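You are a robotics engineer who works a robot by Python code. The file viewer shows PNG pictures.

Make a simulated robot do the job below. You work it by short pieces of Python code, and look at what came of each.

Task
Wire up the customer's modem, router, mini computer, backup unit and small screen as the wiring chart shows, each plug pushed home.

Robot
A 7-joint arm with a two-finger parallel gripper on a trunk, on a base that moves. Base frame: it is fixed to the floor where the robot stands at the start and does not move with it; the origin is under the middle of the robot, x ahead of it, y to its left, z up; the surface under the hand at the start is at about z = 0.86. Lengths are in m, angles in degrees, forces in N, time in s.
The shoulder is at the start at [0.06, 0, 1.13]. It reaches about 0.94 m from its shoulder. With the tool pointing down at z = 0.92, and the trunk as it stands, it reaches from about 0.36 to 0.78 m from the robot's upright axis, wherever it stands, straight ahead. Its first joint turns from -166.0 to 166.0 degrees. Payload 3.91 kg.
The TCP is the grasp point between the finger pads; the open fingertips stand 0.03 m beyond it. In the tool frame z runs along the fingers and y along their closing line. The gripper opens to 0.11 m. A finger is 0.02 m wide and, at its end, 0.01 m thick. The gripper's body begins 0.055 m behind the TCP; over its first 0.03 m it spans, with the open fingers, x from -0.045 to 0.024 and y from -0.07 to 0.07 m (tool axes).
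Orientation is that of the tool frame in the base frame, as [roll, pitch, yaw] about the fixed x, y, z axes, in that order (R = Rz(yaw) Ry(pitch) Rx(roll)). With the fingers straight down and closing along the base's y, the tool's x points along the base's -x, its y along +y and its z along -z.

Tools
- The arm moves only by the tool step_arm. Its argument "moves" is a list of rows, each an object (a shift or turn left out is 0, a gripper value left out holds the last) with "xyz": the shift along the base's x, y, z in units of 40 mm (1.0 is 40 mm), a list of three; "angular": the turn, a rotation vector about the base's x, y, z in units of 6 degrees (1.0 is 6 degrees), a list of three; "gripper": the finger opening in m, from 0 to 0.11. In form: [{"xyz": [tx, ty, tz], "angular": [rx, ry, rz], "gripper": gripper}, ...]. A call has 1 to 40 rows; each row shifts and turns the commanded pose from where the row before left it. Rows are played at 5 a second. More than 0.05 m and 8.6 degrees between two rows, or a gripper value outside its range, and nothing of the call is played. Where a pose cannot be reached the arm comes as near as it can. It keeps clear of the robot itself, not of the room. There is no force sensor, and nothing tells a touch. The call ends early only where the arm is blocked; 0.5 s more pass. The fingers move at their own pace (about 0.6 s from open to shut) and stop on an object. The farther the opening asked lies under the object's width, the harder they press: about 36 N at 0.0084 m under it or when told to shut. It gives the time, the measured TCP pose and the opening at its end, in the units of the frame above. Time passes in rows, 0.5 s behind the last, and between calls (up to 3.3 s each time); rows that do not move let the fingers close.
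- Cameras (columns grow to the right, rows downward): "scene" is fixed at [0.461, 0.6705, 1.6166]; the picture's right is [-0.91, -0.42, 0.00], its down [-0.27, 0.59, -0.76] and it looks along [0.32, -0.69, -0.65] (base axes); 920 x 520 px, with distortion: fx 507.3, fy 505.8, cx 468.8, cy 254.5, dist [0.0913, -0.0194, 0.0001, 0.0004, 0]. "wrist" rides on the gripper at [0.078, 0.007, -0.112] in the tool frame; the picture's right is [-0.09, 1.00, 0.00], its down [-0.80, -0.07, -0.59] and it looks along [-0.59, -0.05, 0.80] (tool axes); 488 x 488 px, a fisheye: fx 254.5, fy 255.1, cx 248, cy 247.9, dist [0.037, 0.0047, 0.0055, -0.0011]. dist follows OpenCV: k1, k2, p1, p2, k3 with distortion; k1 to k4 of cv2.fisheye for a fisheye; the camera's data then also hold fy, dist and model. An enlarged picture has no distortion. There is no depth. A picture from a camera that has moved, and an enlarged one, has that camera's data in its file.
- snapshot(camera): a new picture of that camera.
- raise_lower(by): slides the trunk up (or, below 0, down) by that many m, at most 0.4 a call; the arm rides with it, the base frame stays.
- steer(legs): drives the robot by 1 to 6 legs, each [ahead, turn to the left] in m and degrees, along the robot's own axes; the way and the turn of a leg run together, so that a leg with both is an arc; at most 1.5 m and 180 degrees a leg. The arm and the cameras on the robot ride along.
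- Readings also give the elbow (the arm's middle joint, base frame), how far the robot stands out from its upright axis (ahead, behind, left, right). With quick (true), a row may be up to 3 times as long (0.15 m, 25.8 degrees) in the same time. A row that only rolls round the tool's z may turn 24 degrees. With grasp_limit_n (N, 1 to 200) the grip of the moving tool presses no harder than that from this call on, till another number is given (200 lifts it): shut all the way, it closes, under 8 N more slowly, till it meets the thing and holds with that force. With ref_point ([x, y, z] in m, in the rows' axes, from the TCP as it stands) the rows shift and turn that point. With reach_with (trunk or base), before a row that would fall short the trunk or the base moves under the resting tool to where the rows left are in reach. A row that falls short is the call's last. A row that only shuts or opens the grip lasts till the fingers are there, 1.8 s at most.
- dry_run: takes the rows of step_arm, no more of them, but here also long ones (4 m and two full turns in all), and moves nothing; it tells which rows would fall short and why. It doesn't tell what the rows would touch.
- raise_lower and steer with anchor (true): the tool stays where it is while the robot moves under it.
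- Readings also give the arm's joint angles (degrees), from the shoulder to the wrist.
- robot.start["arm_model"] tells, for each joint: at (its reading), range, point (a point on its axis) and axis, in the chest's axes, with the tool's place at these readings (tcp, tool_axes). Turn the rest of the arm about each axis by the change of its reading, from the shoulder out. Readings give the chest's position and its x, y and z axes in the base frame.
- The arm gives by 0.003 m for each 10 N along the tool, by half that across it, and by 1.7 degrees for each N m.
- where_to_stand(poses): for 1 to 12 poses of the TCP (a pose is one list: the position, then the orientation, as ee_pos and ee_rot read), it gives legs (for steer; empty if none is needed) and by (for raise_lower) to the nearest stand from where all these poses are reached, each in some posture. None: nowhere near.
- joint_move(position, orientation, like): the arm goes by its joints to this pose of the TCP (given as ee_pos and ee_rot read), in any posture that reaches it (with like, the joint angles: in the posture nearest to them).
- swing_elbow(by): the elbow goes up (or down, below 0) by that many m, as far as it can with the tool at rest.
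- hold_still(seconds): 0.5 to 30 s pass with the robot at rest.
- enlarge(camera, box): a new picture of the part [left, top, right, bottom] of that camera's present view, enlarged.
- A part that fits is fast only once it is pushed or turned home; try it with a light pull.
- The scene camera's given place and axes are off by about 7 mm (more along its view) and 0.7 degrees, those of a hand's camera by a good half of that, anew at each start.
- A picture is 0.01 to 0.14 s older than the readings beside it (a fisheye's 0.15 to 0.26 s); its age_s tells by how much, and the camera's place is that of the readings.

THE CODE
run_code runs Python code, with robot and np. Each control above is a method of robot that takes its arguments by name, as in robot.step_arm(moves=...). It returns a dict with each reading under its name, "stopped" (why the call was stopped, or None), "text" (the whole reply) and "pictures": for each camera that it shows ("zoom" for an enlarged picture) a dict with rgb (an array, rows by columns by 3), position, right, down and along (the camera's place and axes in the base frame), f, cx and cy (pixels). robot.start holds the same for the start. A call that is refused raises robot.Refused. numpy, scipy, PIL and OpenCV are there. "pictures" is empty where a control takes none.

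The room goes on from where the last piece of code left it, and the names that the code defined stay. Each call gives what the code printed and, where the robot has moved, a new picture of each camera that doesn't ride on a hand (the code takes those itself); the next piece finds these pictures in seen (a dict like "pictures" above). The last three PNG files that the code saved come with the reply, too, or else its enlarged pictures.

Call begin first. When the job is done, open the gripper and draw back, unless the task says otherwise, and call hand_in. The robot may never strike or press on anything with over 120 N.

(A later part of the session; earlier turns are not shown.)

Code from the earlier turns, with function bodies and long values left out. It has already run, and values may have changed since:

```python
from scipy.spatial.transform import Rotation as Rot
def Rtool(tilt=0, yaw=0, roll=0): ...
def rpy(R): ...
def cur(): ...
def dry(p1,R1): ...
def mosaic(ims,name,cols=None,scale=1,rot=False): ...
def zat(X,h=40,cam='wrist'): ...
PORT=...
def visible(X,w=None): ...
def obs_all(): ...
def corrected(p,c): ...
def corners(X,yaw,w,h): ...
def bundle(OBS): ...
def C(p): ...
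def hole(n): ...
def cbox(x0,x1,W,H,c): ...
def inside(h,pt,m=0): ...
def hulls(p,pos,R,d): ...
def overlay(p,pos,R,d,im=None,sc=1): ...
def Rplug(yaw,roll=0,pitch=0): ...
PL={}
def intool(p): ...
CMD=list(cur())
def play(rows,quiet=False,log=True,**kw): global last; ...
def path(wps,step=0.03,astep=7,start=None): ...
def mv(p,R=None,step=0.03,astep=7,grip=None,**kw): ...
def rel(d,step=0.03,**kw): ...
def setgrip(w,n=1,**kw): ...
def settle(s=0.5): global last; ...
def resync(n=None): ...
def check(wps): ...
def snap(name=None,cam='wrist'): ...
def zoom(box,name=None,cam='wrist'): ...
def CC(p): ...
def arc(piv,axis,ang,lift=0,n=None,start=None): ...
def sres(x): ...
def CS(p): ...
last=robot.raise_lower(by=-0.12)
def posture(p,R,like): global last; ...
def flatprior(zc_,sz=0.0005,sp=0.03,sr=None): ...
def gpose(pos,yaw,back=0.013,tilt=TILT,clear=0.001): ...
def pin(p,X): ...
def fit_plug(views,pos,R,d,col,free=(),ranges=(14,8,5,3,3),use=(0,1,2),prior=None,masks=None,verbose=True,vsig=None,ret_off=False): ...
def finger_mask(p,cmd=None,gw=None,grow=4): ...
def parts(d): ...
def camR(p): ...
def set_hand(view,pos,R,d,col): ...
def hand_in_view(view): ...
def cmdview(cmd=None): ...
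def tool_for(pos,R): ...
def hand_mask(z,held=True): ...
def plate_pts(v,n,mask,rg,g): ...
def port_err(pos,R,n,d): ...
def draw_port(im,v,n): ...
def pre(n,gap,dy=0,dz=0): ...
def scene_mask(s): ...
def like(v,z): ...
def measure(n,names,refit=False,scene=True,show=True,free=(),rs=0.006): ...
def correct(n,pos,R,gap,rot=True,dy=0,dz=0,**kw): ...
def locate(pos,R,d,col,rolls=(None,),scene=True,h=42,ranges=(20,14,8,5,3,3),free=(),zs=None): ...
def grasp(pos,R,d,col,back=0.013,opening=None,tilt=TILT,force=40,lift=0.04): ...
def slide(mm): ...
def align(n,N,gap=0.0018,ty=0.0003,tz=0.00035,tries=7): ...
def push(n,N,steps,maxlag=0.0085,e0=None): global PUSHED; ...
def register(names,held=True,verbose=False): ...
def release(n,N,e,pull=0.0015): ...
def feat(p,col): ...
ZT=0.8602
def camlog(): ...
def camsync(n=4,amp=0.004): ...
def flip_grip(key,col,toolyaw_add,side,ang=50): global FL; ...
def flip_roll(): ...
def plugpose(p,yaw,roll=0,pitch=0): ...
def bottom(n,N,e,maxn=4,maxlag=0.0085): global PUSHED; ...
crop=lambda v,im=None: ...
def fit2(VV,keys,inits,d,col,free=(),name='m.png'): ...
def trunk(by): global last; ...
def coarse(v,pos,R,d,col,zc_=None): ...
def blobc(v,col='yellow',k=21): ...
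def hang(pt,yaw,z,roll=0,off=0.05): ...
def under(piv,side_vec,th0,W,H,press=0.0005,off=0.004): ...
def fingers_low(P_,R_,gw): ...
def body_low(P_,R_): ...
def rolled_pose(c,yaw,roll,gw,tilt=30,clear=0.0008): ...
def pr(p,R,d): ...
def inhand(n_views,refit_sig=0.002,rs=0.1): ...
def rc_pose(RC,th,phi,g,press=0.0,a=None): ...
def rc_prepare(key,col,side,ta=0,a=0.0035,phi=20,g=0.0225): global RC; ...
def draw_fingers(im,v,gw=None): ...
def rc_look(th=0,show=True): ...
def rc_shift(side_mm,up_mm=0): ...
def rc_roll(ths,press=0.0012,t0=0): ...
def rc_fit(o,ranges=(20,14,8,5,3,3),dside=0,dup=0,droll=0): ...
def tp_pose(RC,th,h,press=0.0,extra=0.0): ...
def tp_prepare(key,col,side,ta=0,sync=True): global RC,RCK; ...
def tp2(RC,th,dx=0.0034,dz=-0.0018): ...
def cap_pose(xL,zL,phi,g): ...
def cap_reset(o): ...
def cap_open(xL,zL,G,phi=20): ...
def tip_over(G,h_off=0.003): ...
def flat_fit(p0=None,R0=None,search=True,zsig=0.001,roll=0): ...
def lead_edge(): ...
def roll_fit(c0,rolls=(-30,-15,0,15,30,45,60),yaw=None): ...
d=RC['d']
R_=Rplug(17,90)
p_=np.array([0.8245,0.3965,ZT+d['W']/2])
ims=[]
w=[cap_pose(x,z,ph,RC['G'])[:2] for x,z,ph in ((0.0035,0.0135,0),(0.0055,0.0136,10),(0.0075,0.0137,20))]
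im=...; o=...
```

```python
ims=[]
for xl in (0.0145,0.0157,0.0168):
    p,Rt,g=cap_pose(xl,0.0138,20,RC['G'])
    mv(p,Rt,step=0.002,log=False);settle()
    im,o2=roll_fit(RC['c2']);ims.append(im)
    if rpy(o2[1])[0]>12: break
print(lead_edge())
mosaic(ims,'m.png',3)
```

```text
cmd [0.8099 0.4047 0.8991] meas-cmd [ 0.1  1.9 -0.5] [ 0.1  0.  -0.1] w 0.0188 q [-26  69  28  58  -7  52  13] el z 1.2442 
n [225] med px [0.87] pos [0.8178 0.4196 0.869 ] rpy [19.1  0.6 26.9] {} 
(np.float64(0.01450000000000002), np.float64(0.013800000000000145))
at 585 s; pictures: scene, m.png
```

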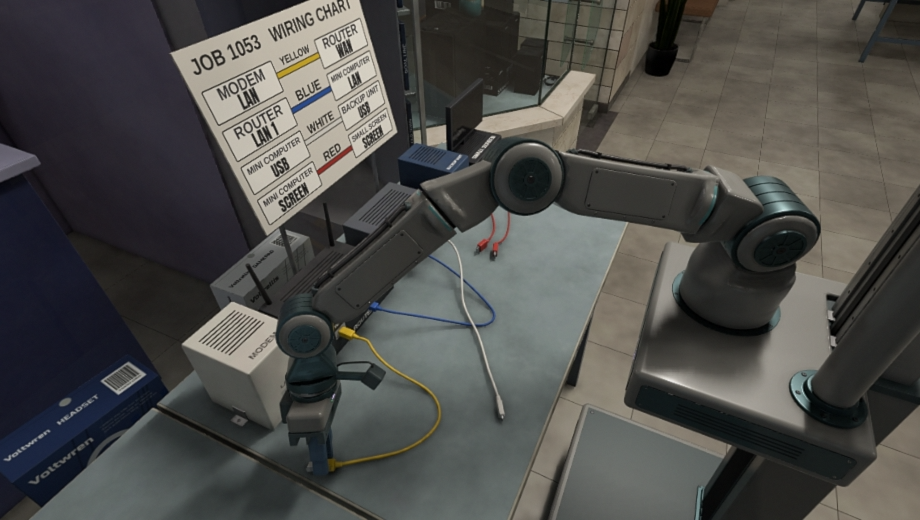

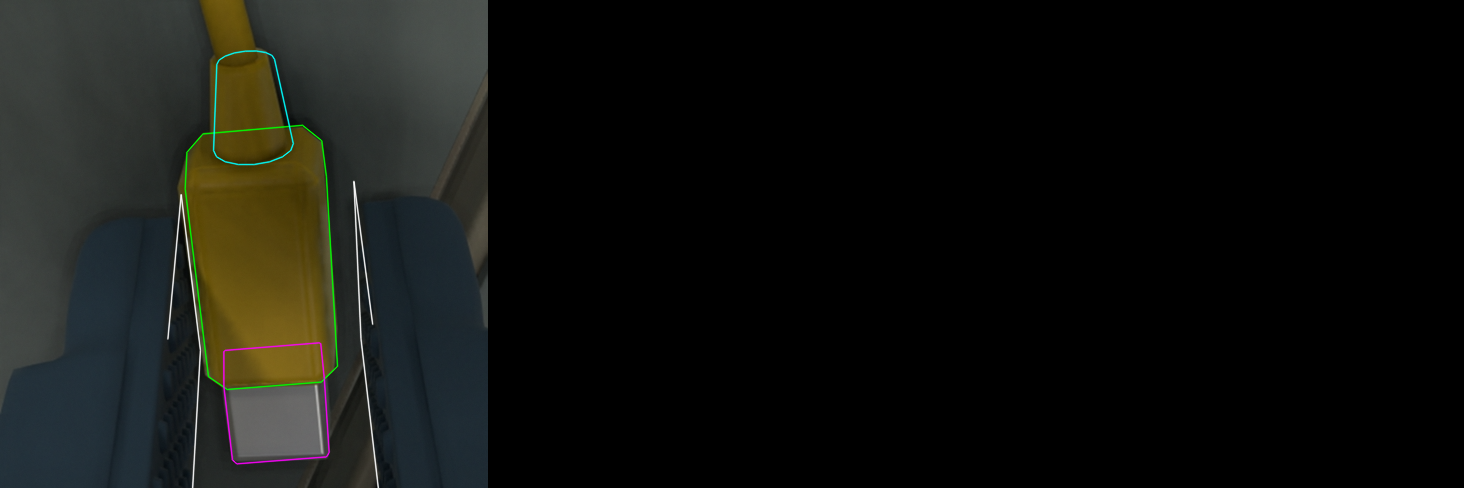

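```python
ims=[]
rel(CMD[1][:,2]*0.003,step=0.0015,log=False);settle()
print('low',fingers_low(CMD[0],CMD[1],0.0188))
im,o2=roll_fit(RC['c2']);ims.append(im)
setgrip(0,grasp_limit_n=10,log=False);settle()
im,o2=roll_fit(RC['c2']);ims.append(im)
s=zat(RC['c2'],22,'scene')
mosaic(ims+[s['rgb'][:,216:704]],'m.png',3)
```

```text
cmd [0.8095 0.4057 0.8963] meas-cmd [-0.4  0.9  0.7] [ 0.2  0.1 -0.1] w 0.0188 q [-26  69  28  58  -7  52  13] el z 1.2438 
low 0.0012675500671935902
n [216] med px [0.22] pos [0.8179 0.4205 0.8698] rpy [32.3  0.2 28.6] {} 
cmd [0.8095 0.4057 0.8963] meas-cmd [-0.1  0.9  0.8] [ 0.1  0.  -0.1] w 0.0144 q [-26  69  28  58  -7  52  13] el z 1.2438 
n [157] med px [0.13] pos [0.8177 0.4208 0.8689] rpy [20.1 -0.2 26.4] {}
at 587 s; pictures: scene, m.png
```

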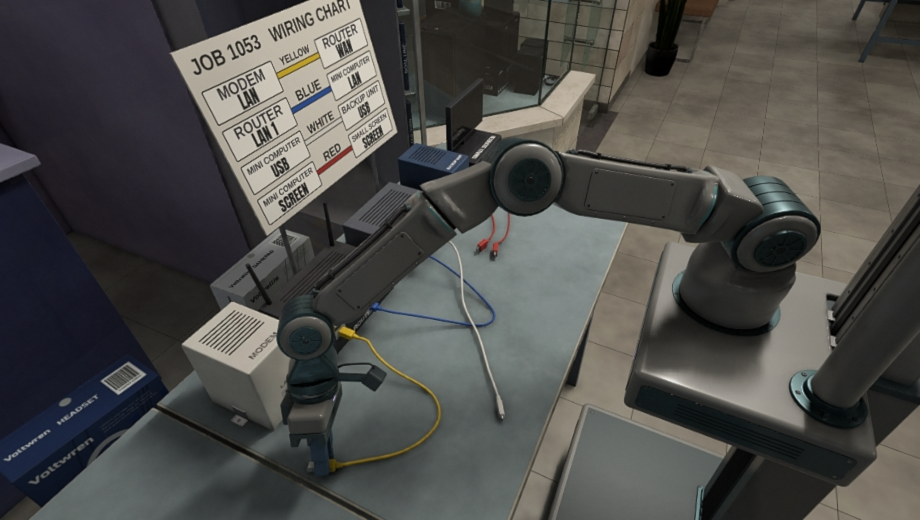

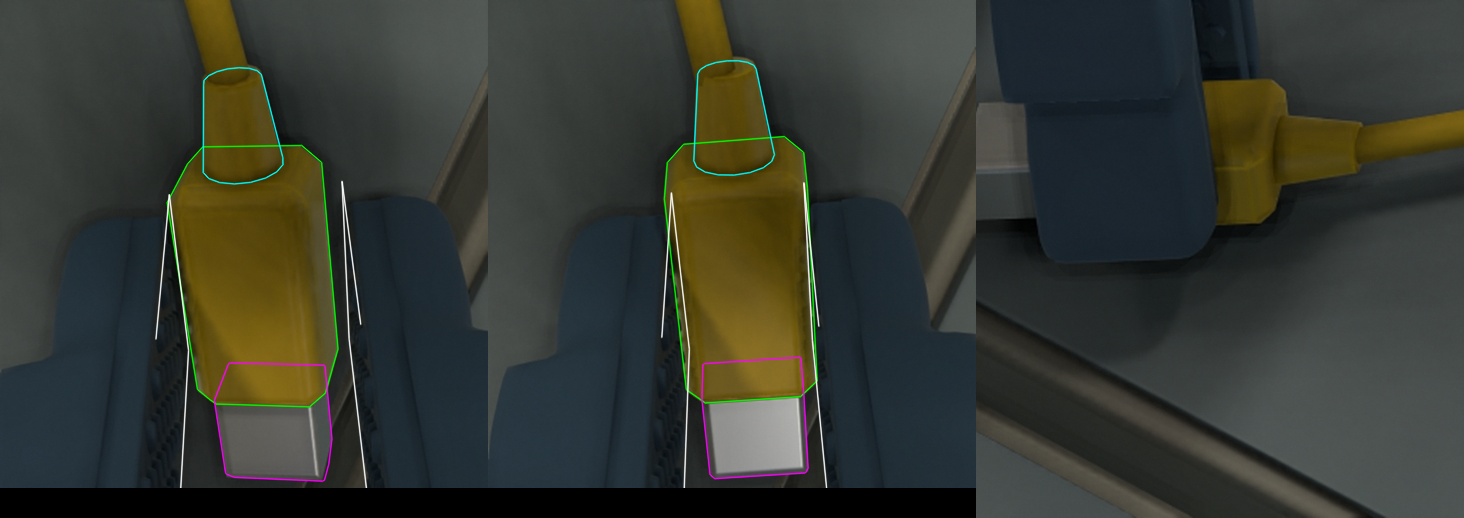

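```python
v=CC(zat(RC['c2'],42));set_hand(v,*o2,'yellow')
pT=CMD[1].T@(o2[0]-CMD[0]);RT_=CMD[1].T@o2[1]
print('plug front in tool',np.round(pT*1e3,1),np.round(rpy(RT_),1))
rel([0,0,0.012],step=0.006,log=False)
tp,tR=plugpose(np.array([0.815,0.375,ZT+0.0065+0.012]),10)
print(tp,rpy(tR))
mv(tp,tR,step=0.012,astep=4);settle()
camsync()
a=zat(hand_in_view(cmdview())[0],42);u=CC(a)
s=CS(zat(hand_in_view(u)[0],22,'scene'))
mosaic([draw_fingers(overlay(u,*hand_in_view(u),RC['d']),u),overlay(s,*hand_in_view(u),RC['d'])],'m.png')
```

```text
plug front in tool [-14.1  -0.1  29.1] [-179.9    0.2 -179.9]
cmd [0.8095 0.4057 0.9083] meas-cmd [-0.4  1.2  1. ] [ 0.1  0.  -0.1] w 0.0144 q [-26  68  28  58  -7  53  13] el z 1.248 
[0.8012 0.3727 0.9079] [-179.9037   -0.2299 -169.8932]
cmd [0.8012 0.3727 0.9079] meas-cmd [0.3 0.7 0.1] [ 0.4 -0.1 -0. ] w 0.0144 q [-36  63  13  63 -14  56  40] el z 1.2776 
camsync mm [-1.29  0.38 -0.02] sd [0.92 0.38 0.4 ] deg [ 0.29 -0.11  0.01]
at 595 s; pictures: scene, m.png
```

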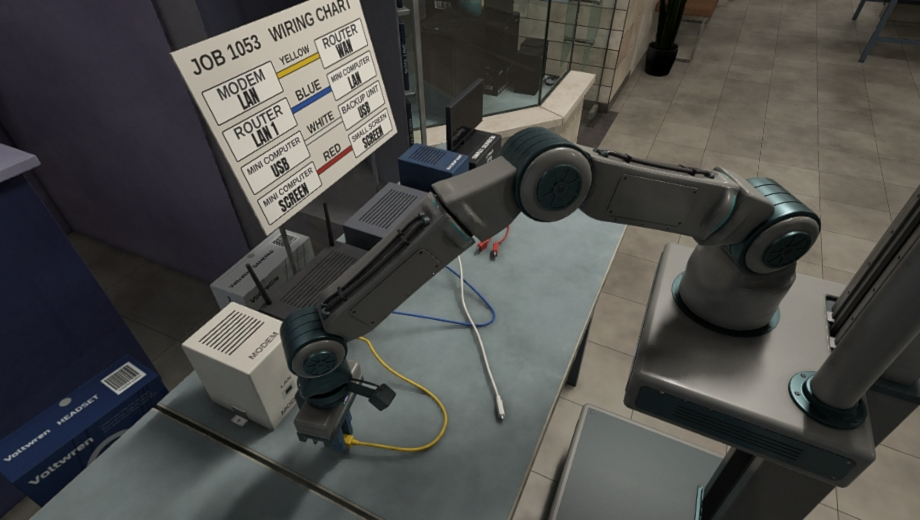

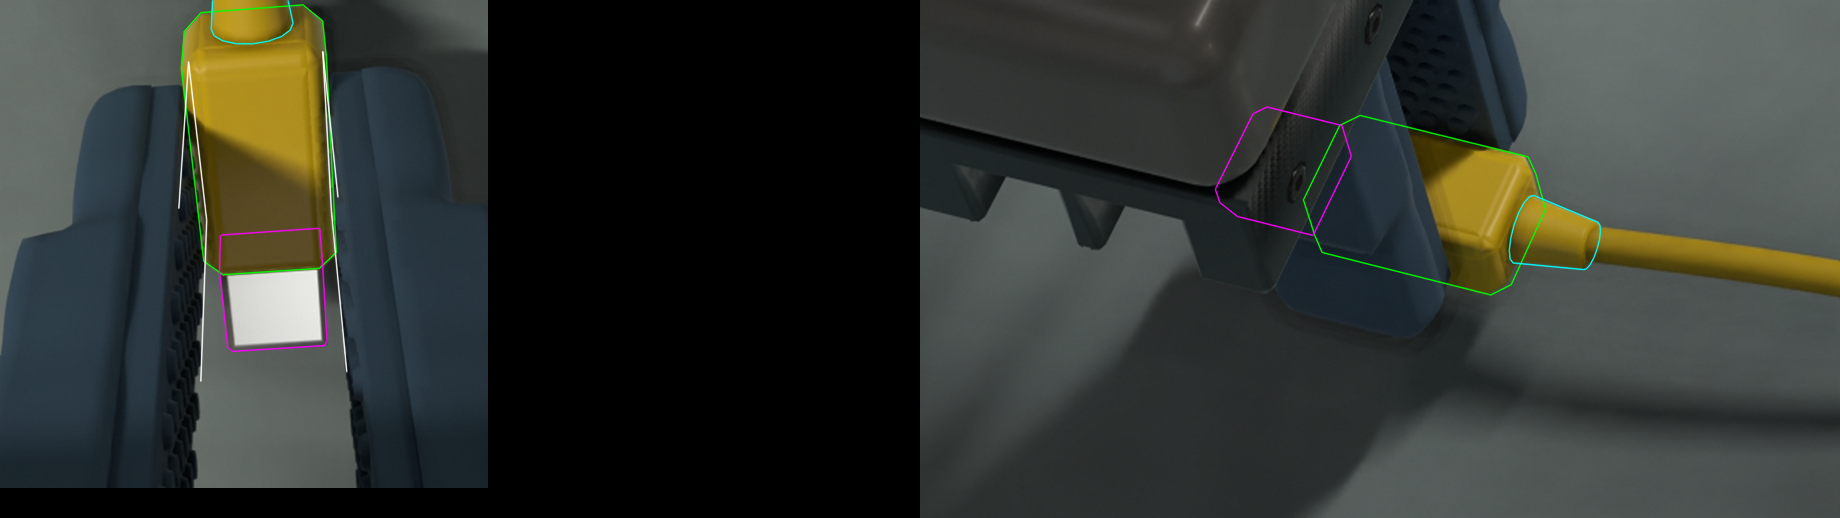

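```python
d=RC['d']
pos,R=hand_in_view(cmdview());yaw=rpy(R)[2];pos=np.array([pos[0],pos[1],ZT+0.0065])
mv(*plugpose(pos,yaw),step=0.004,log=False);settle()
setgrip(0,grasp_limit_n=4,log=False);settle()
ims=[]
def tilt_pose(pos,yaw,t,back,h):
    Rt=Rtool(t,yaw);tip=pos-Rplug(yaw)[:,0]*back;tip[2]=ZT+h
    return tip-Rt[:,2]*0.03,Rt
def pitch_fit(pos,yaw,d,col,p0=0):
    v=CC(zat(pos-Rplug(yaw)[:,0]*0.012,42));s=CS(zat(pos-Rplug(yaw)[:,0]*0.012,22,'scene'))
    R0=Rplug(yaw,0,-p0);q0=pos+[0,0,0.028*np.sin(np.radians(p0))]
    ty=CMD[1][:,1]
    def pr(p,R,d):
        low=min((p-R[:,0]*a)[2] for a in(0,d['L']))-d['H']/2*R[2,2]-ZT
        return np.r_[low/0.0004,R[:,0]@ty/0.005,R[:,2]@ty/0.005]
    o=fit_plug([v],q0,R0,d,col,prior=pr,masks=[finger_mask(v,grow=1)],ranges=(20,14,10,8,5,3,3))
    return [draw_fingers(overlay(v,*o),v),overlay(s,*o)[:488,216:704]],o
w=[tilt_pose(pos,yaw,t,0.0141,h) for t,h in((3,0.0052),(6,0.0050),(9,0.0048),(12,0.0046),(15,0.0045))]
play(path(w,0.004),log=False);settle()
im,o=pitch_fit(pos,yaw,d,'yellow');ims+=im
mosaic(ims,'m.png',2)
```

```text
cmd [0.7999 0.3732 0.8959] meas-cmd [2.6 0.1 0.8] [ 0.   0.4 -0. ] w 0.0144 q [-36  64  13  62 -14  56  39] el z 1.2697 
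cmd [0.7999 0.3732 0.8959] meas-cmd [2.8 0.3 0.6] [ 0.   0.4 -0. ] w 0.0147 q [-36  64  13  62 -14  56  39] el z 1.2692 
cmd [0.7922 0.3717 0.8937] meas-cmd [ 2.2  1.2 -0.7] [0.2 0.1 0. ] w 0.0148 q [-43  57   4  78 -20  34  51] el z 1.3141 
n [134] med px [0.35] pos [0.812  0.3752 0.8687] rpy [-0.  -3.7 10. ] {}
at 600 s; pictures: scene, m.png
```

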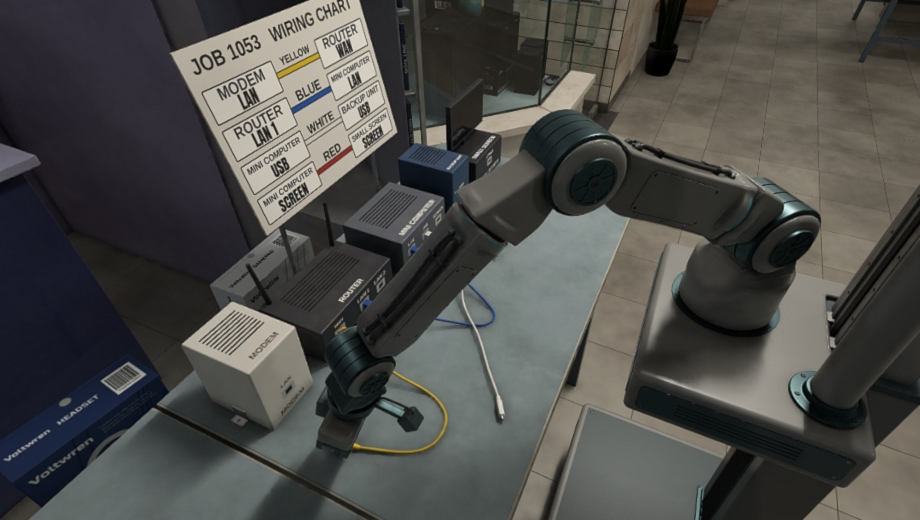

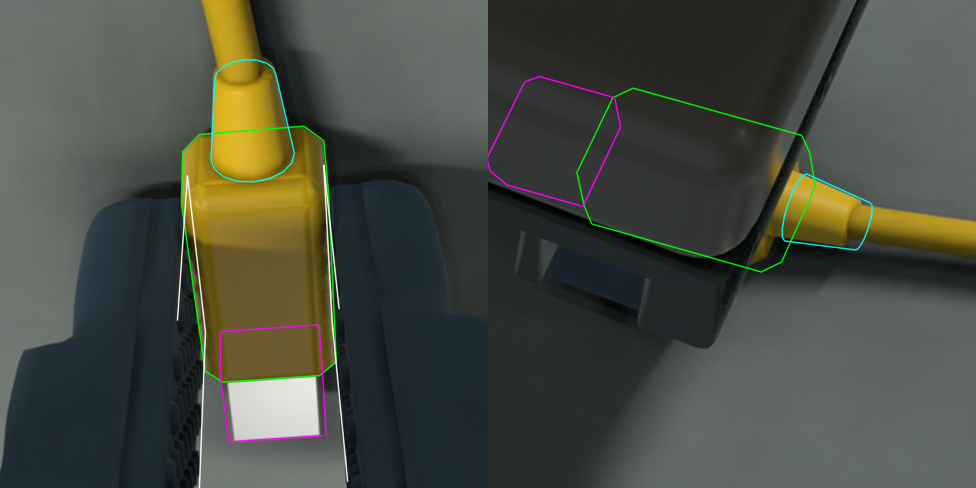

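```python
setgrip(0,grasp_limit_n=12,log=False)
PB=(CMD[0].copy(),CMD[1].copy())
rel([0,0,0.03],step=0.01,log=False)
trunk(-0.12)
print(CMD[0],rpy(CMD[1]),np.round(last['joint angles']),last['elbow'])
```

```text
cmd [0.7922 0.3717 0.8937] meas-cmd [ 1.9  1.  -0.9] [0.3 0.1 0.1] w 0.0143 q [-43  57   4  79 -20  34  51] el z 1.3171 
cmd [0.7922 0.3717 0.9237] meas-cmd [1.7 0.5 0. ] [0.2 0.2 0. ] w 0.0143 q [-43  54   4  79 -20  37  50] el z 1.3315 
[-0.528, 0.082] [0.0056 0.0052 0.0242]
[0.7922 0.3717 0.8675] [ 180.       15.     -169.9889] [-42.  52.   5.  78. -21.  38.  50.] [0.5484, 0.1487, 1.2835]
at 603 s; pictures: scene
```

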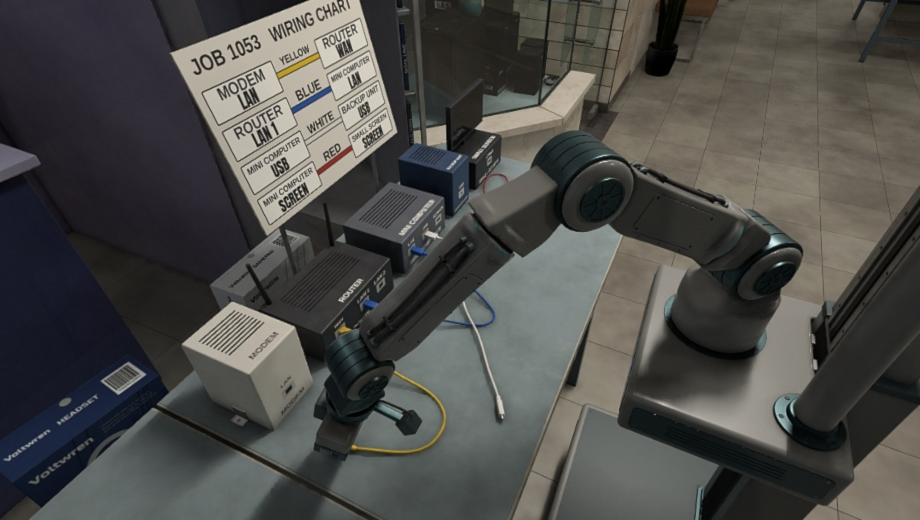

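```python
print(last['stopped']);print(last['text'])
```

```text
the arm was blocked; the commanded pose is now the measured one
t: 602.8
ee_pos: [0.7978, 0.3769, 0.8917]
ee_rot: [179.6, 15.9, -170.0]
gripper_width: 0.0143
joint angles: [-42.4, 52.0, 5.0, 78.1, -20.6, 38.4, 49.7]
elbow: [0.5484, 0.1487, 1.2835]
trunk travel left (down, up): [-0.528, 0.082]
robot x, y, heading: [0.2504, -0.0759, -0.1]
stands out: [0.575, 0.25, 0.504, 0.258]
chest position: [0.2506, -0.0721, 1.0797]
chest axes: [[1.0, -0.001, 0.0009], [0.001, 1.0, 0.001], [-0.0009, -0.001, 1.0]]
stopped: the arm was blocked; the commanded pose is now the measured one
at 603 s; pictures: none, as the robot has not moved
```

```python
resync(0)
print('low',fingers_low(CMD[0],CMD[1],0.0143))
rel([0,0,0.04],step=0.01);settle()
def trunk(by):
    """anchored trunk move: the tool stays"""
    global last
    assert fingers_low(CMD[0],CMD[1],last['gripper_width'])>0.025
    last=robot.raise_lower(by=by,anchor=True)
    print(last['trunk travel left (down, up)'],np.round((np.array(last['ee_pos'])-CMD[0])*1e3,1),last['stopped'],np.round(last['joint angles']))
u=cmdview();pp,RR=hand_in_view(u)
a=zat(pp-RR[:,0]*0.01,42)
mosaic([a['rgb'],snap()['rgb']],'m.png')
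```

```text
low -0.00020627631880609787
cmd [0.7978 0.3769 0.9317] meas-cmd [ 0.2 -1.1 -4. ] [-0.4  0.1 -0. ] w 0.0143 q [-42  49   6  78 -20  42  48] el z 1.3004
at 605 s; pictures: scene, m.png
```

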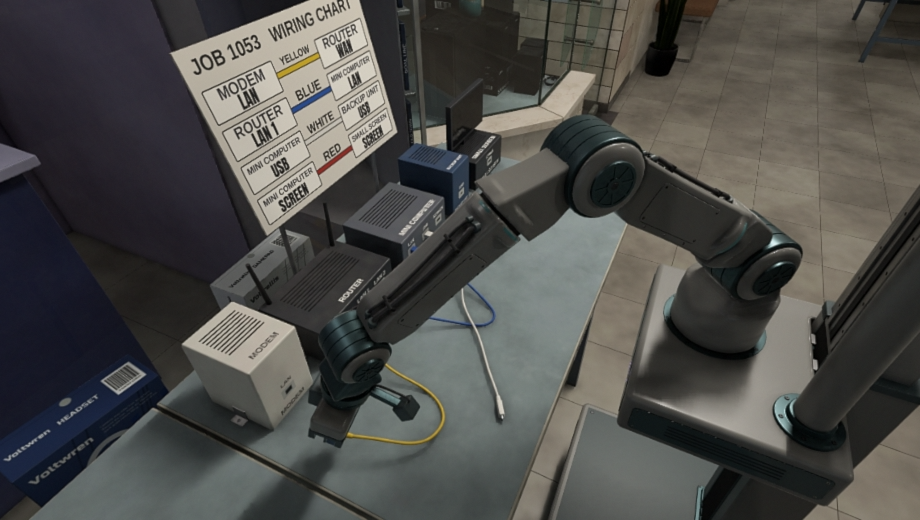

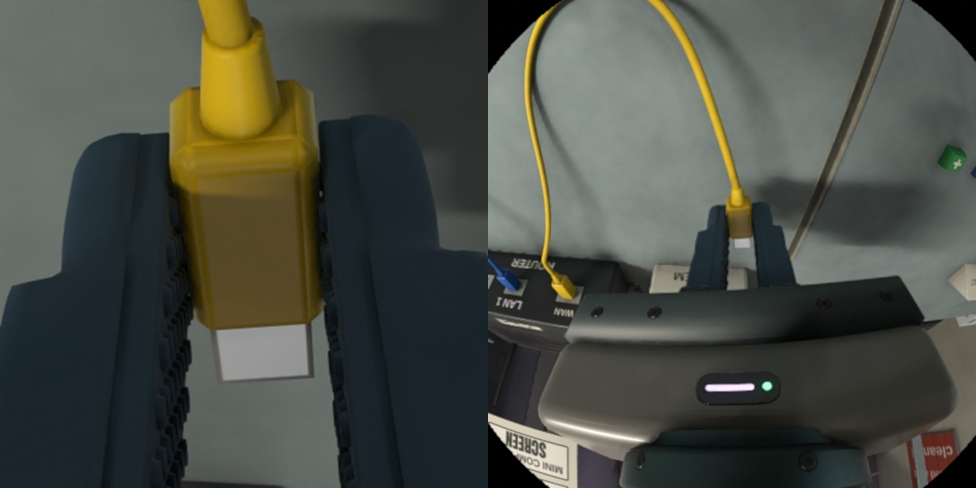

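```python
resync(0)
trunk(-0.07);settle()
resync(0);camsync(n=6)
# plug in hand: flat with respect to the pose at the table contact
tl=15.9;yaw=10.0
Rt=Rtool(tl,yaw);p0=CMD[0]+CMD[1]@(Rt.T@(Rt[:,2]*0.03+Rplug(yaw)[:,0]*0.0141+np.array([0,0,0.0065-0.0026])));R0=CMD[1]@Rt.T@Rplug(yaw)
v=CC(zat(p0-R0[:,0]*0.012,42));ty=CMD[1][:,1];ray_=(p0-v['position']);ray_/=np.linalg.norm(ray_)
pr=lambda p,R,d:np.r_[Rot.from_matrix(R@R0.T).as_rotvec()/0.03,(p-p0)@ray_/0.0005,R[:,0]@ty/0.005,R[:,2]@ty/0.005]
o=fit_plug([v],p0,R0,d,'yellow',prior=pr,masks=[finger_mask(v,grow=1)],ranges=(14,10,8,5,3,3))
set_hand(v,*o,'yellow');print(np.round((o[0]-p0)*1e3,1))
pos=np.array([o[0][0],o[0][1],ZT+0.0065])
tp,tR=tilt_pose(pos,10,15,0.0141,0.0026+0.0011)
mv(tp+[0,0,0.01],tR,step=0.012);mv(tp,step=0.004);settle()
print('low',fingers_low(*cur(),0.0143))
im,o=pitch_fit(pos,10,d,'yellow')
mosaic(im,'m.png',2)
```

```text
[-0.458, 0.152] [-0.5 -0.3  0.8] None [-41.  44.   8.  75. -19.  50.  46.]
camsync mm [-0.51 -1.42 -0.06] sd [0.59 0.47 0.59] deg [0.11 0.   0.02]
n [121] med px [0.45] pos [0.8186 0.3782 0.9028] rpy [ 0.1 -0.2 10.2] {} 
[-0.3 -0.1  0.2]
cmd [0.7971 0.3744 0.9029] meas-cmd [0.6 1.5 0.2] [ 0.  -0.1  0.1] w 0.0143 q [-41  46   7  76 -19  47  47] el z 1.2524 
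cmd [0.7971 0.3744 0.8929] meas-cmd [1.1 1.4 0.8] [ 0.  -0.1  0.1] w 0.0143 q [-41  47   7  76 -19  46  47] el z 1.2461 
low 0.001730775987196731
n [119] med px [0.77] pos [0.819  0.3781 0.8672] rpy [-0.  -0.5 10. ] {}
at 617 s; pictures: scene, m.png
```

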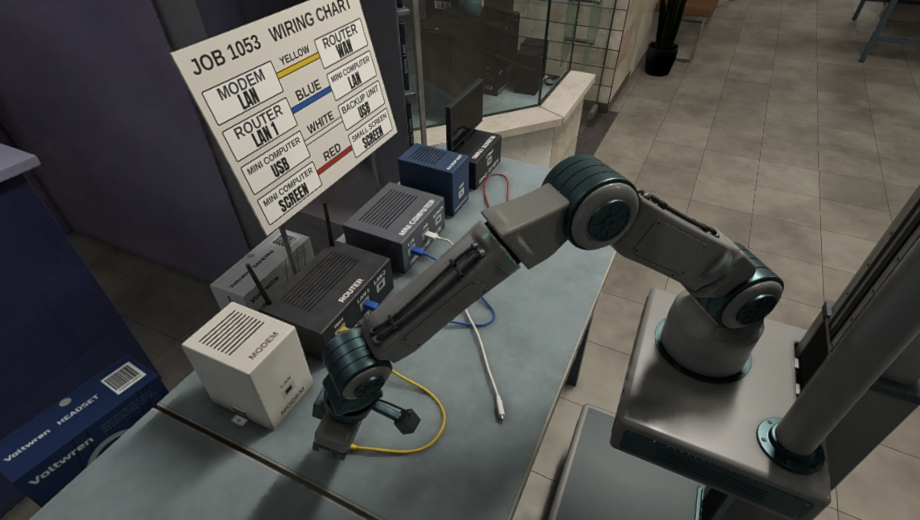

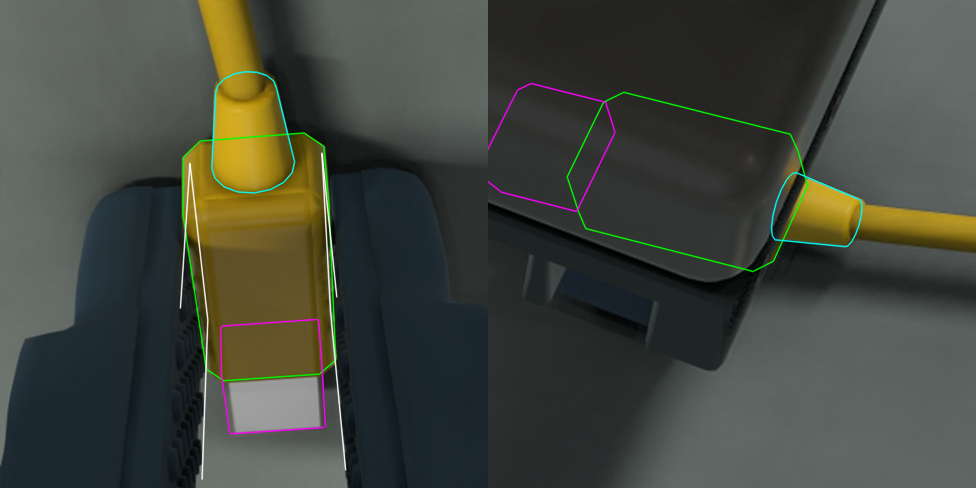

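```python
RC['yaw']=10.0;RC['ax']=Rplug(10)[:,0];RC['s']=Rplug(10)[:,1];RC['c2']=pos-RC['ax']*0.014
rel([0,0,-0.0004],log=False,quiet=True)
setgrip(0.0175,log=False);settle()
ims=[];im,o2=roll_fit(RC['c2']);ims.append(im)
ro=rpy(o2[1])[0]
if ro<22:
    w=[tilt_pose(pos,10,t,0.0141,0.0006+0.01*np.sin(np.radians(t))) for t in(18,21,24,27,30)]
    play(path(w,0.004),log=False);settle()
    print('low',fingers_low(*cur(),0.0175))
    im,o2=roll_fit(RC['c2']);ims.append(im)
setgrip(0,grasp_limit_n=12,log=False);settle()
im,o2=roll_fit(RC['c2']);ims.append(im)
mosaic(ims,'m.png',3)
```

```text
cmd [0.7971 0.3744 0.8925] meas-cmd [ 0.7  0.3 -1. ] [ 0.  -0.1  0.1] w 0.0188 q [-41  47   7  76 -19  46  47] el z 1.2461 
n [227] med px [0.47] pos [0.8185 0.378  0.87  ] rpy [24.3 -0.8 10.5] {} 
cmd [0.7971 0.3744 0.8925] meas-cmd [1.6 0.5 0.5] [-0.1 -0.1  0.1] w 0.0168 q [-41  46   7  76 -19  46  47] el z 1.2461 
n [142] med px [0.45] pos [0.8186 0.378  0.8704] rpy [14.7 -1.7  9.8] {}
at 620 s; pictures: scene, m.png
```

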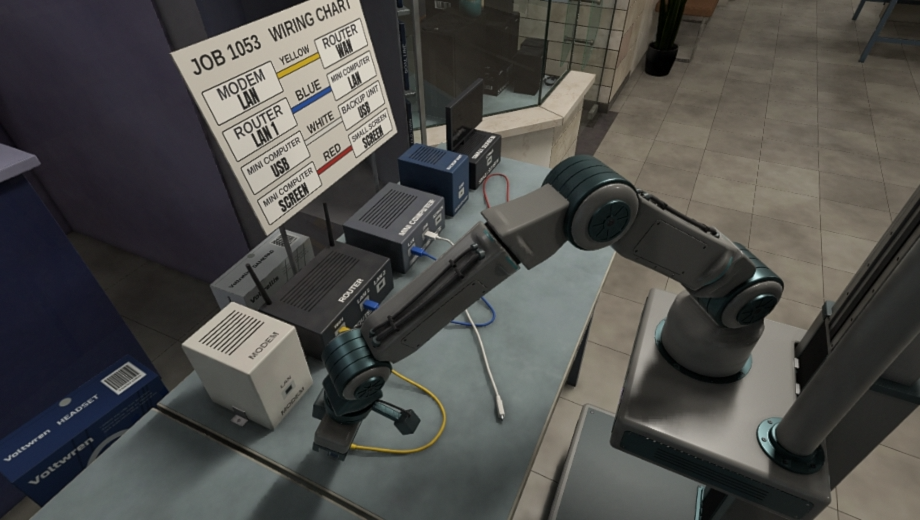

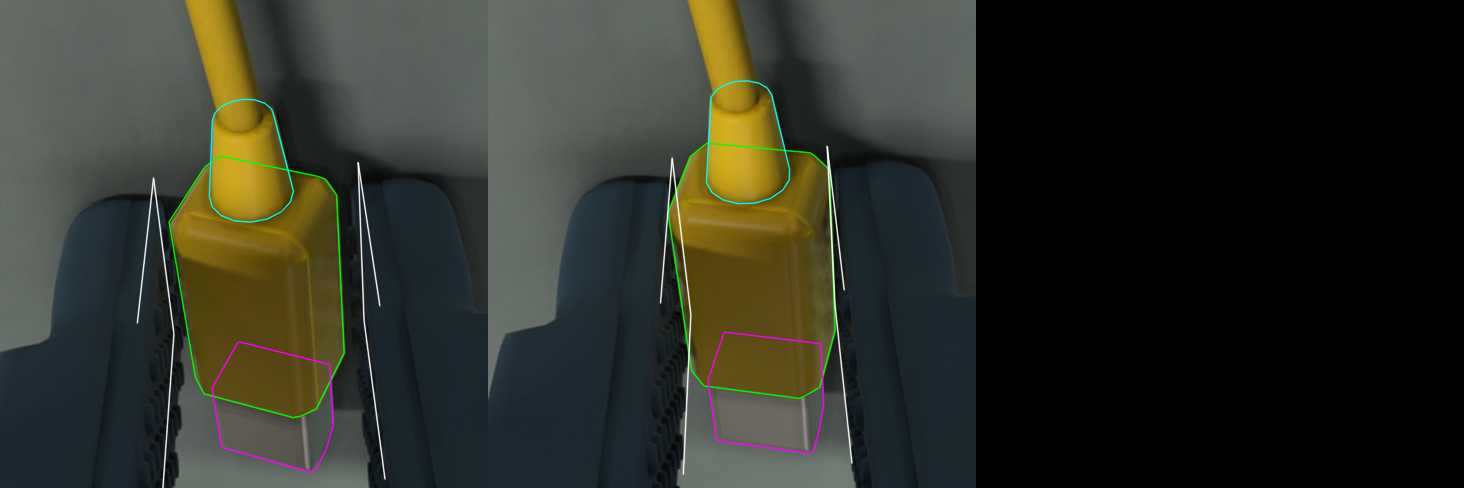

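```python
ims=[]
setgrip(0,grasp_limit_n=40,log=False);settle()
im,o2=roll_fit(RC['c2']);ims.append(im)
settle(3);print(last['gripper_width'])
im,o2=roll_fit(RC['c2']);ims.append(im)
mosaic(ims,'m.png',2)
```

```text
cmd [0.7971 0.3744 0.8925] meas-cmd [ 2.5  0.6 -0.1] [-0.1 -0.   0.1] w 0.0138 q [-41  47   7  76 -19  46  47] el z 1.2446 
n [108] med px [0.45] pos [0.8196 0.378  0.8688] rpy [ 1.4 -1.1  9.2] {} 
0.0138
n [108] med px [0.52] pos [0.8196 0.3781 0.8688] rpy [ 1.4 -1.   9.4] {}
at 625 s; pictures: scene, m.png
```

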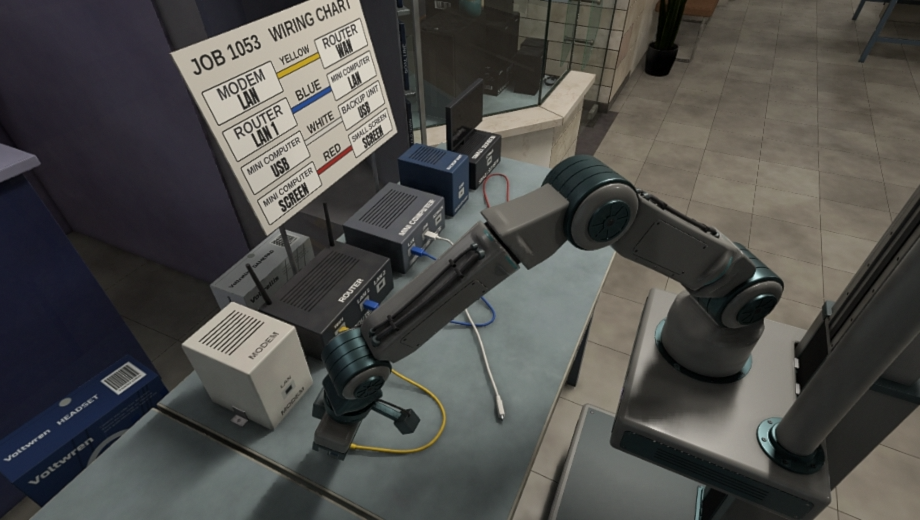

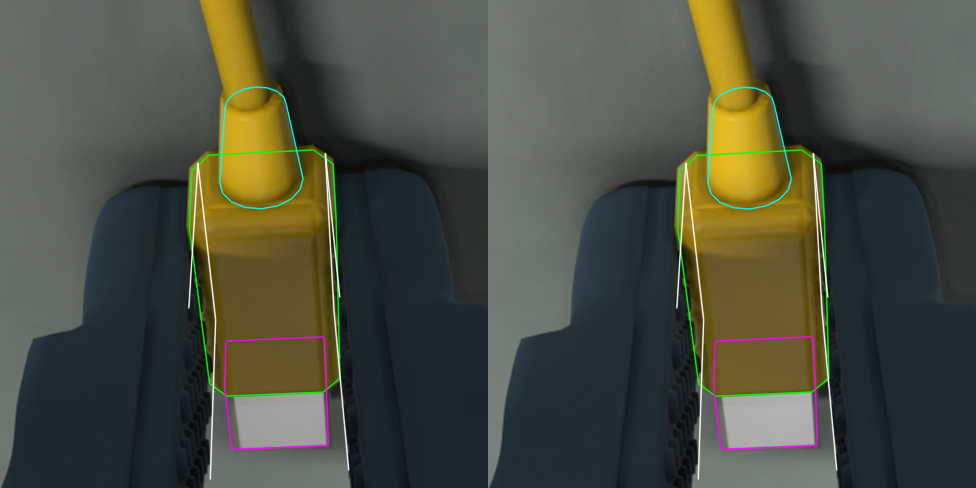

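```python
ims=[]
setgrip(0,grasp_limit_n=5,log=False,quiet=True)
setgrip(0.0178,log=False);settle()
im,o2=roll_fit(RC['c2']);ims.append(im)
if rpy(o2[1])[0]<33:
    w=[tilt_pose(pos+RC['ax']*0.0005,10,t,0.0141,0.0007+0.01*np.sin(np.radians(t))) for t in(20,25,30)]
    play(path(w,0.004),log=False);settle()
    print('low',fingers_low(*cur(),0.0175))
    im,o2=roll_fit(RC['c2']);ims.append(im)
setgrip(0,grasp_limit_n=40,log=False);settle()
im,o2=roll_fit(RC['c2']);ims.append(im)
mosaic(ims,'m.png',3)
```

```text
cmd [0.7971 0.3744 0.8925] meas-cmd [ 1.   1.  -1.7] [-0.1 -0.   0.1] w 0.0176 q [-41  47   7  76 -19  46  47] el z 1.2495 
n [167] med px [0.34] pos [0.8182 0.3781 0.8689] rpy [13.7 -0.7  9.9] {} 
cmd [0.7905 0.3732 0.8919] meas-cmd [0.2 1.9 0.4] [-0.   0.1  0.3] w 0.0176 q [-53  42  -6  89 -30  29  63] el z 1.2688 
low 0.0008972967886565764
n [150] med px [0.47] pos [0.8193 0.378  0.8691] rpy [12.  -0.5 10. ] {} 
cmd [0.7905 0.3732 0.8919] meas-cmd [0.5 1.8 0. ] [-0.   0.2  0.2] w 0.0139 q [-53  42  -6  89 -30  29  63] el z 1.2694 
n [82] med px [0.26] pos [0.8191 0.378  0.8696] rpy [-2.5 -2.   9.3] {}
at 629 s; pictures: scene, m.png
```

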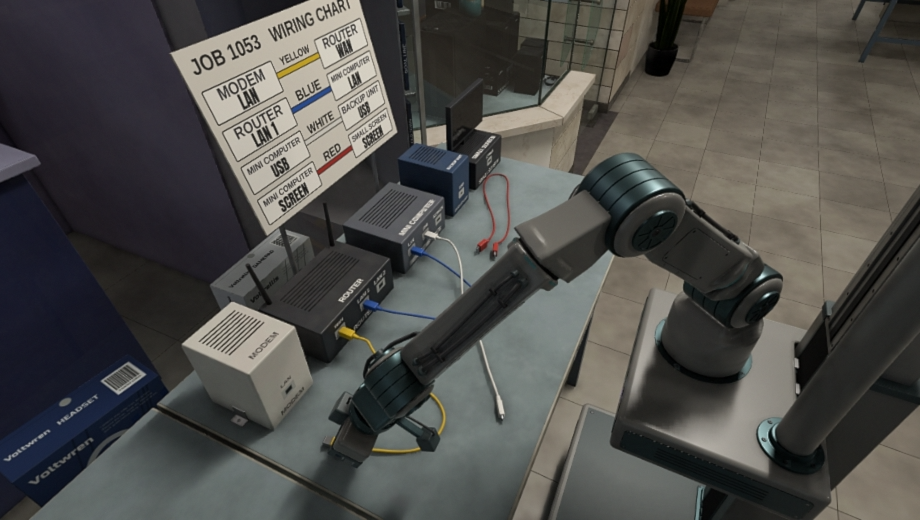

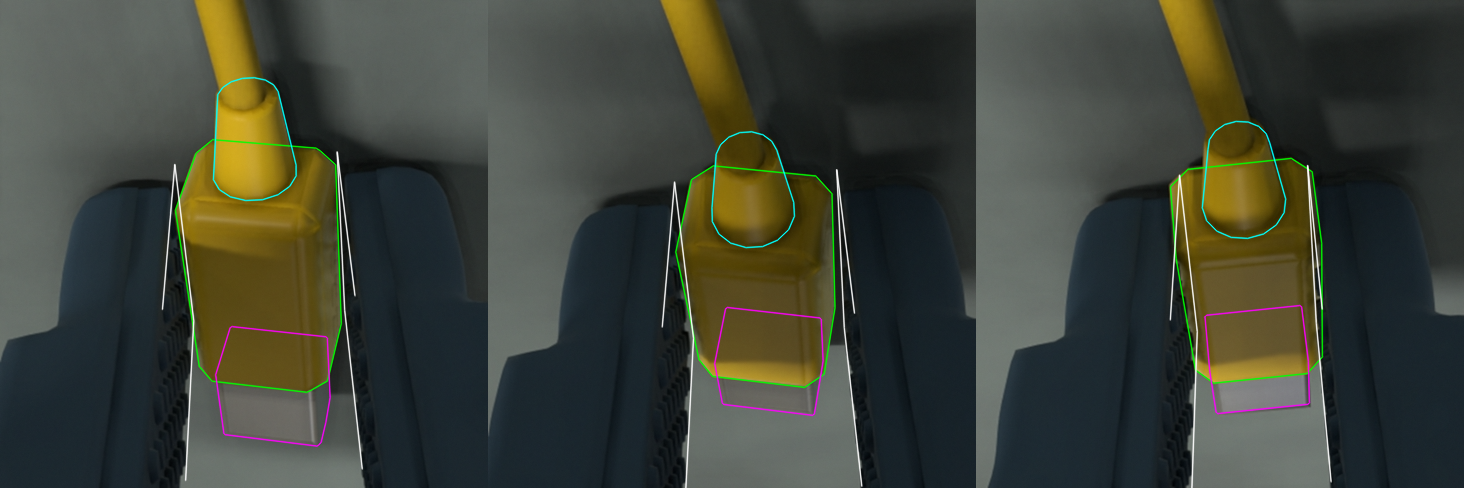

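```python
p0=np.array([0.8191,0.378,0.8690]);R0=Rplug(10,0,-0.5)
v=CC(zat(p0-R0[:,0]*0.012,42));ty=CMD[1][:,1];ray_=(p0-v['position']);ray_/=np.linalg.norm(ray_)
pr=lambda p,R,d:np.r_[Rot.from_matrix(R@R0.T).as_rotvec()/0.03,(p-p0)@ray_/0.0005,R[:,0]@ty/0.005,R[:,2]@ty/0.005]
o=fit_plug([v],p0,R0,d,'yellow',prior=pr,masks=[finger_mask(v,grow=1)],ranges=(14,10,8,5,3,3))
set_hand(v,*o,'yellow')
rel([0,0,0.05],step=0.015);settle()
poses=[plugpose([0.83,0.35,0.93],8,28,0),plugpose([0.83,0.34,0.93],20,25,15),plugpose([0.83,0.33,0.935],0,32,8)]
print(check([(p_,R_) for p_,R_ in poses]))
print([round(body_low(p_,R_),3) for p_,R_ in poses])
inhand(poses)
```

```text
n [87] med px [0.59] pos [0.8192 0.3782 0.8695] rpy [-0.1 -2.2 10. ] {} 
cmd [0.7905 0.3732 0.9419] meas-cmd [-0.4  0.6  0. ] [-0.1  0.3  0.4] w 0.0139 q [-51  38  -4  87 -28  34  59] el z 1.2897 
every row is in reach
None
[np.float64(0.09), np.float64(0.113), np.float64(0.099)]
n [146, 116, 105, 95] med px [0.78, 0.76, 0.59, 0.46] pos [ 0.0039 -0.0124  0.1734] rpy [-173.4  -62.7   80.2] {} [[-0.0, -0.2, -0.1], [-0.0, 0.5, 0.0], [0.2, -0.5, 0.2], [-0.0, 0.0, -0.0]]
in-hand change mm [ 1.46  0.03 -0.69] deg [ 0.01 -1.15  0.09]
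plug now [0.8314 0.3304 0.9342] [31.9  7.  -0.5]
at 636 s; pictures: scene, m.png
```

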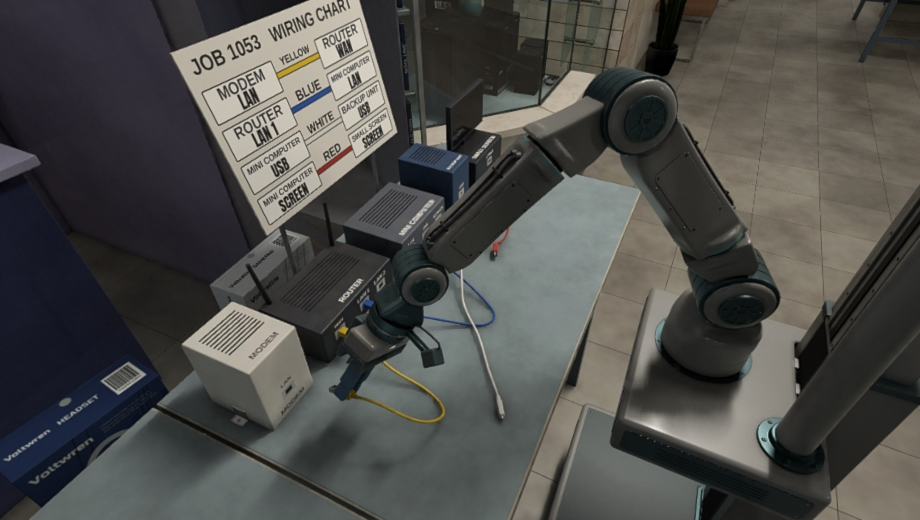

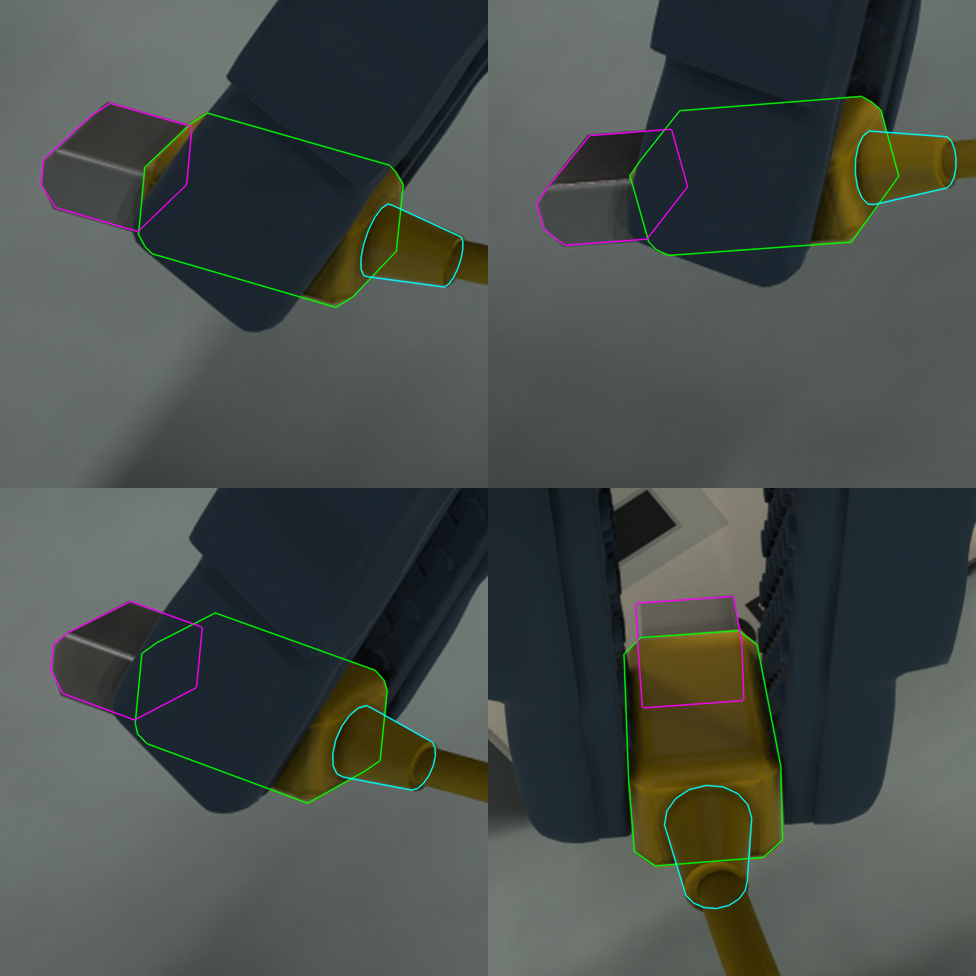

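```python
def hand_info():
    p_,R_=hand_in_view(cmdview((np.zeros(3),np.eye(3))))
    V=np.array([[x,0,0.03] for x in(-0.01,0.01)])
    print('finger corners in plug frame mm',np.round((V-p_)@R_*1e3,1).tolist(),'tilt',round(np.degrees(np.arcsin(R_[2,0])),1))
hand_info()
n='mo';N=['mo','rW','rL1']
mv(*pre(n,0.04,0,0.008),step=0.02,astep=5);settle()
mosaic([snap()['rgb'],zat(PORT[n],42)['rgb']],'m.png',rot=True)
```

```text
finger corners in plug frame mm [[-6.8, 0.1, 2.4], [-24.7, 0.1, -6.5]] tilt 26.6
cmd [0.8361 0.3503 0.9413] meas-cmd [1.2 1.6 0.5] [0.3 0.1 0. ] w 0.0138 q [-44  43   0  77 -27  44  63] el z 1.268
at 639 s; pictures: scene, m.png
```

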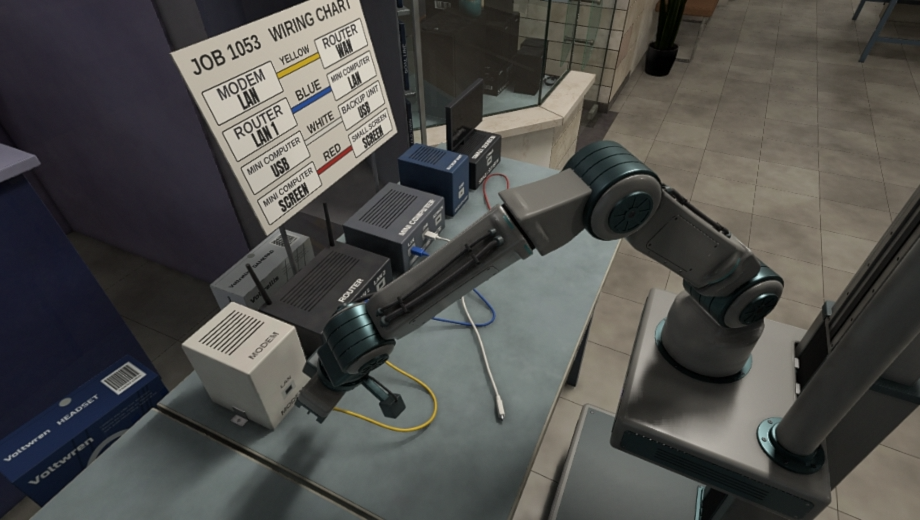

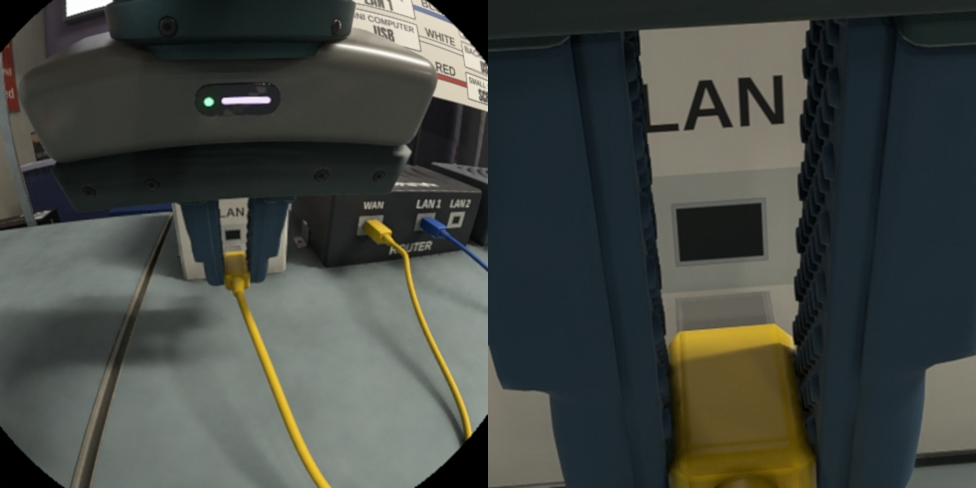

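```python
mv(*pre(n,0.010),step=0.012);settle()
e,an,pos,R=measure(n,N)
```

```text
cmd [0.8661 0.3495 0.9333] meas-cmd [0.4 1.  0.7] [ 0.3  0.1 -0.1] w 0.0138 q [-42  46   1  71 -26  45  60] el z 1.2466 
tip err mm [-10.44   1.74   0.6 ] ang [0.28 0.14 0.01]
at 640 s; pictures: scene, m.png
```

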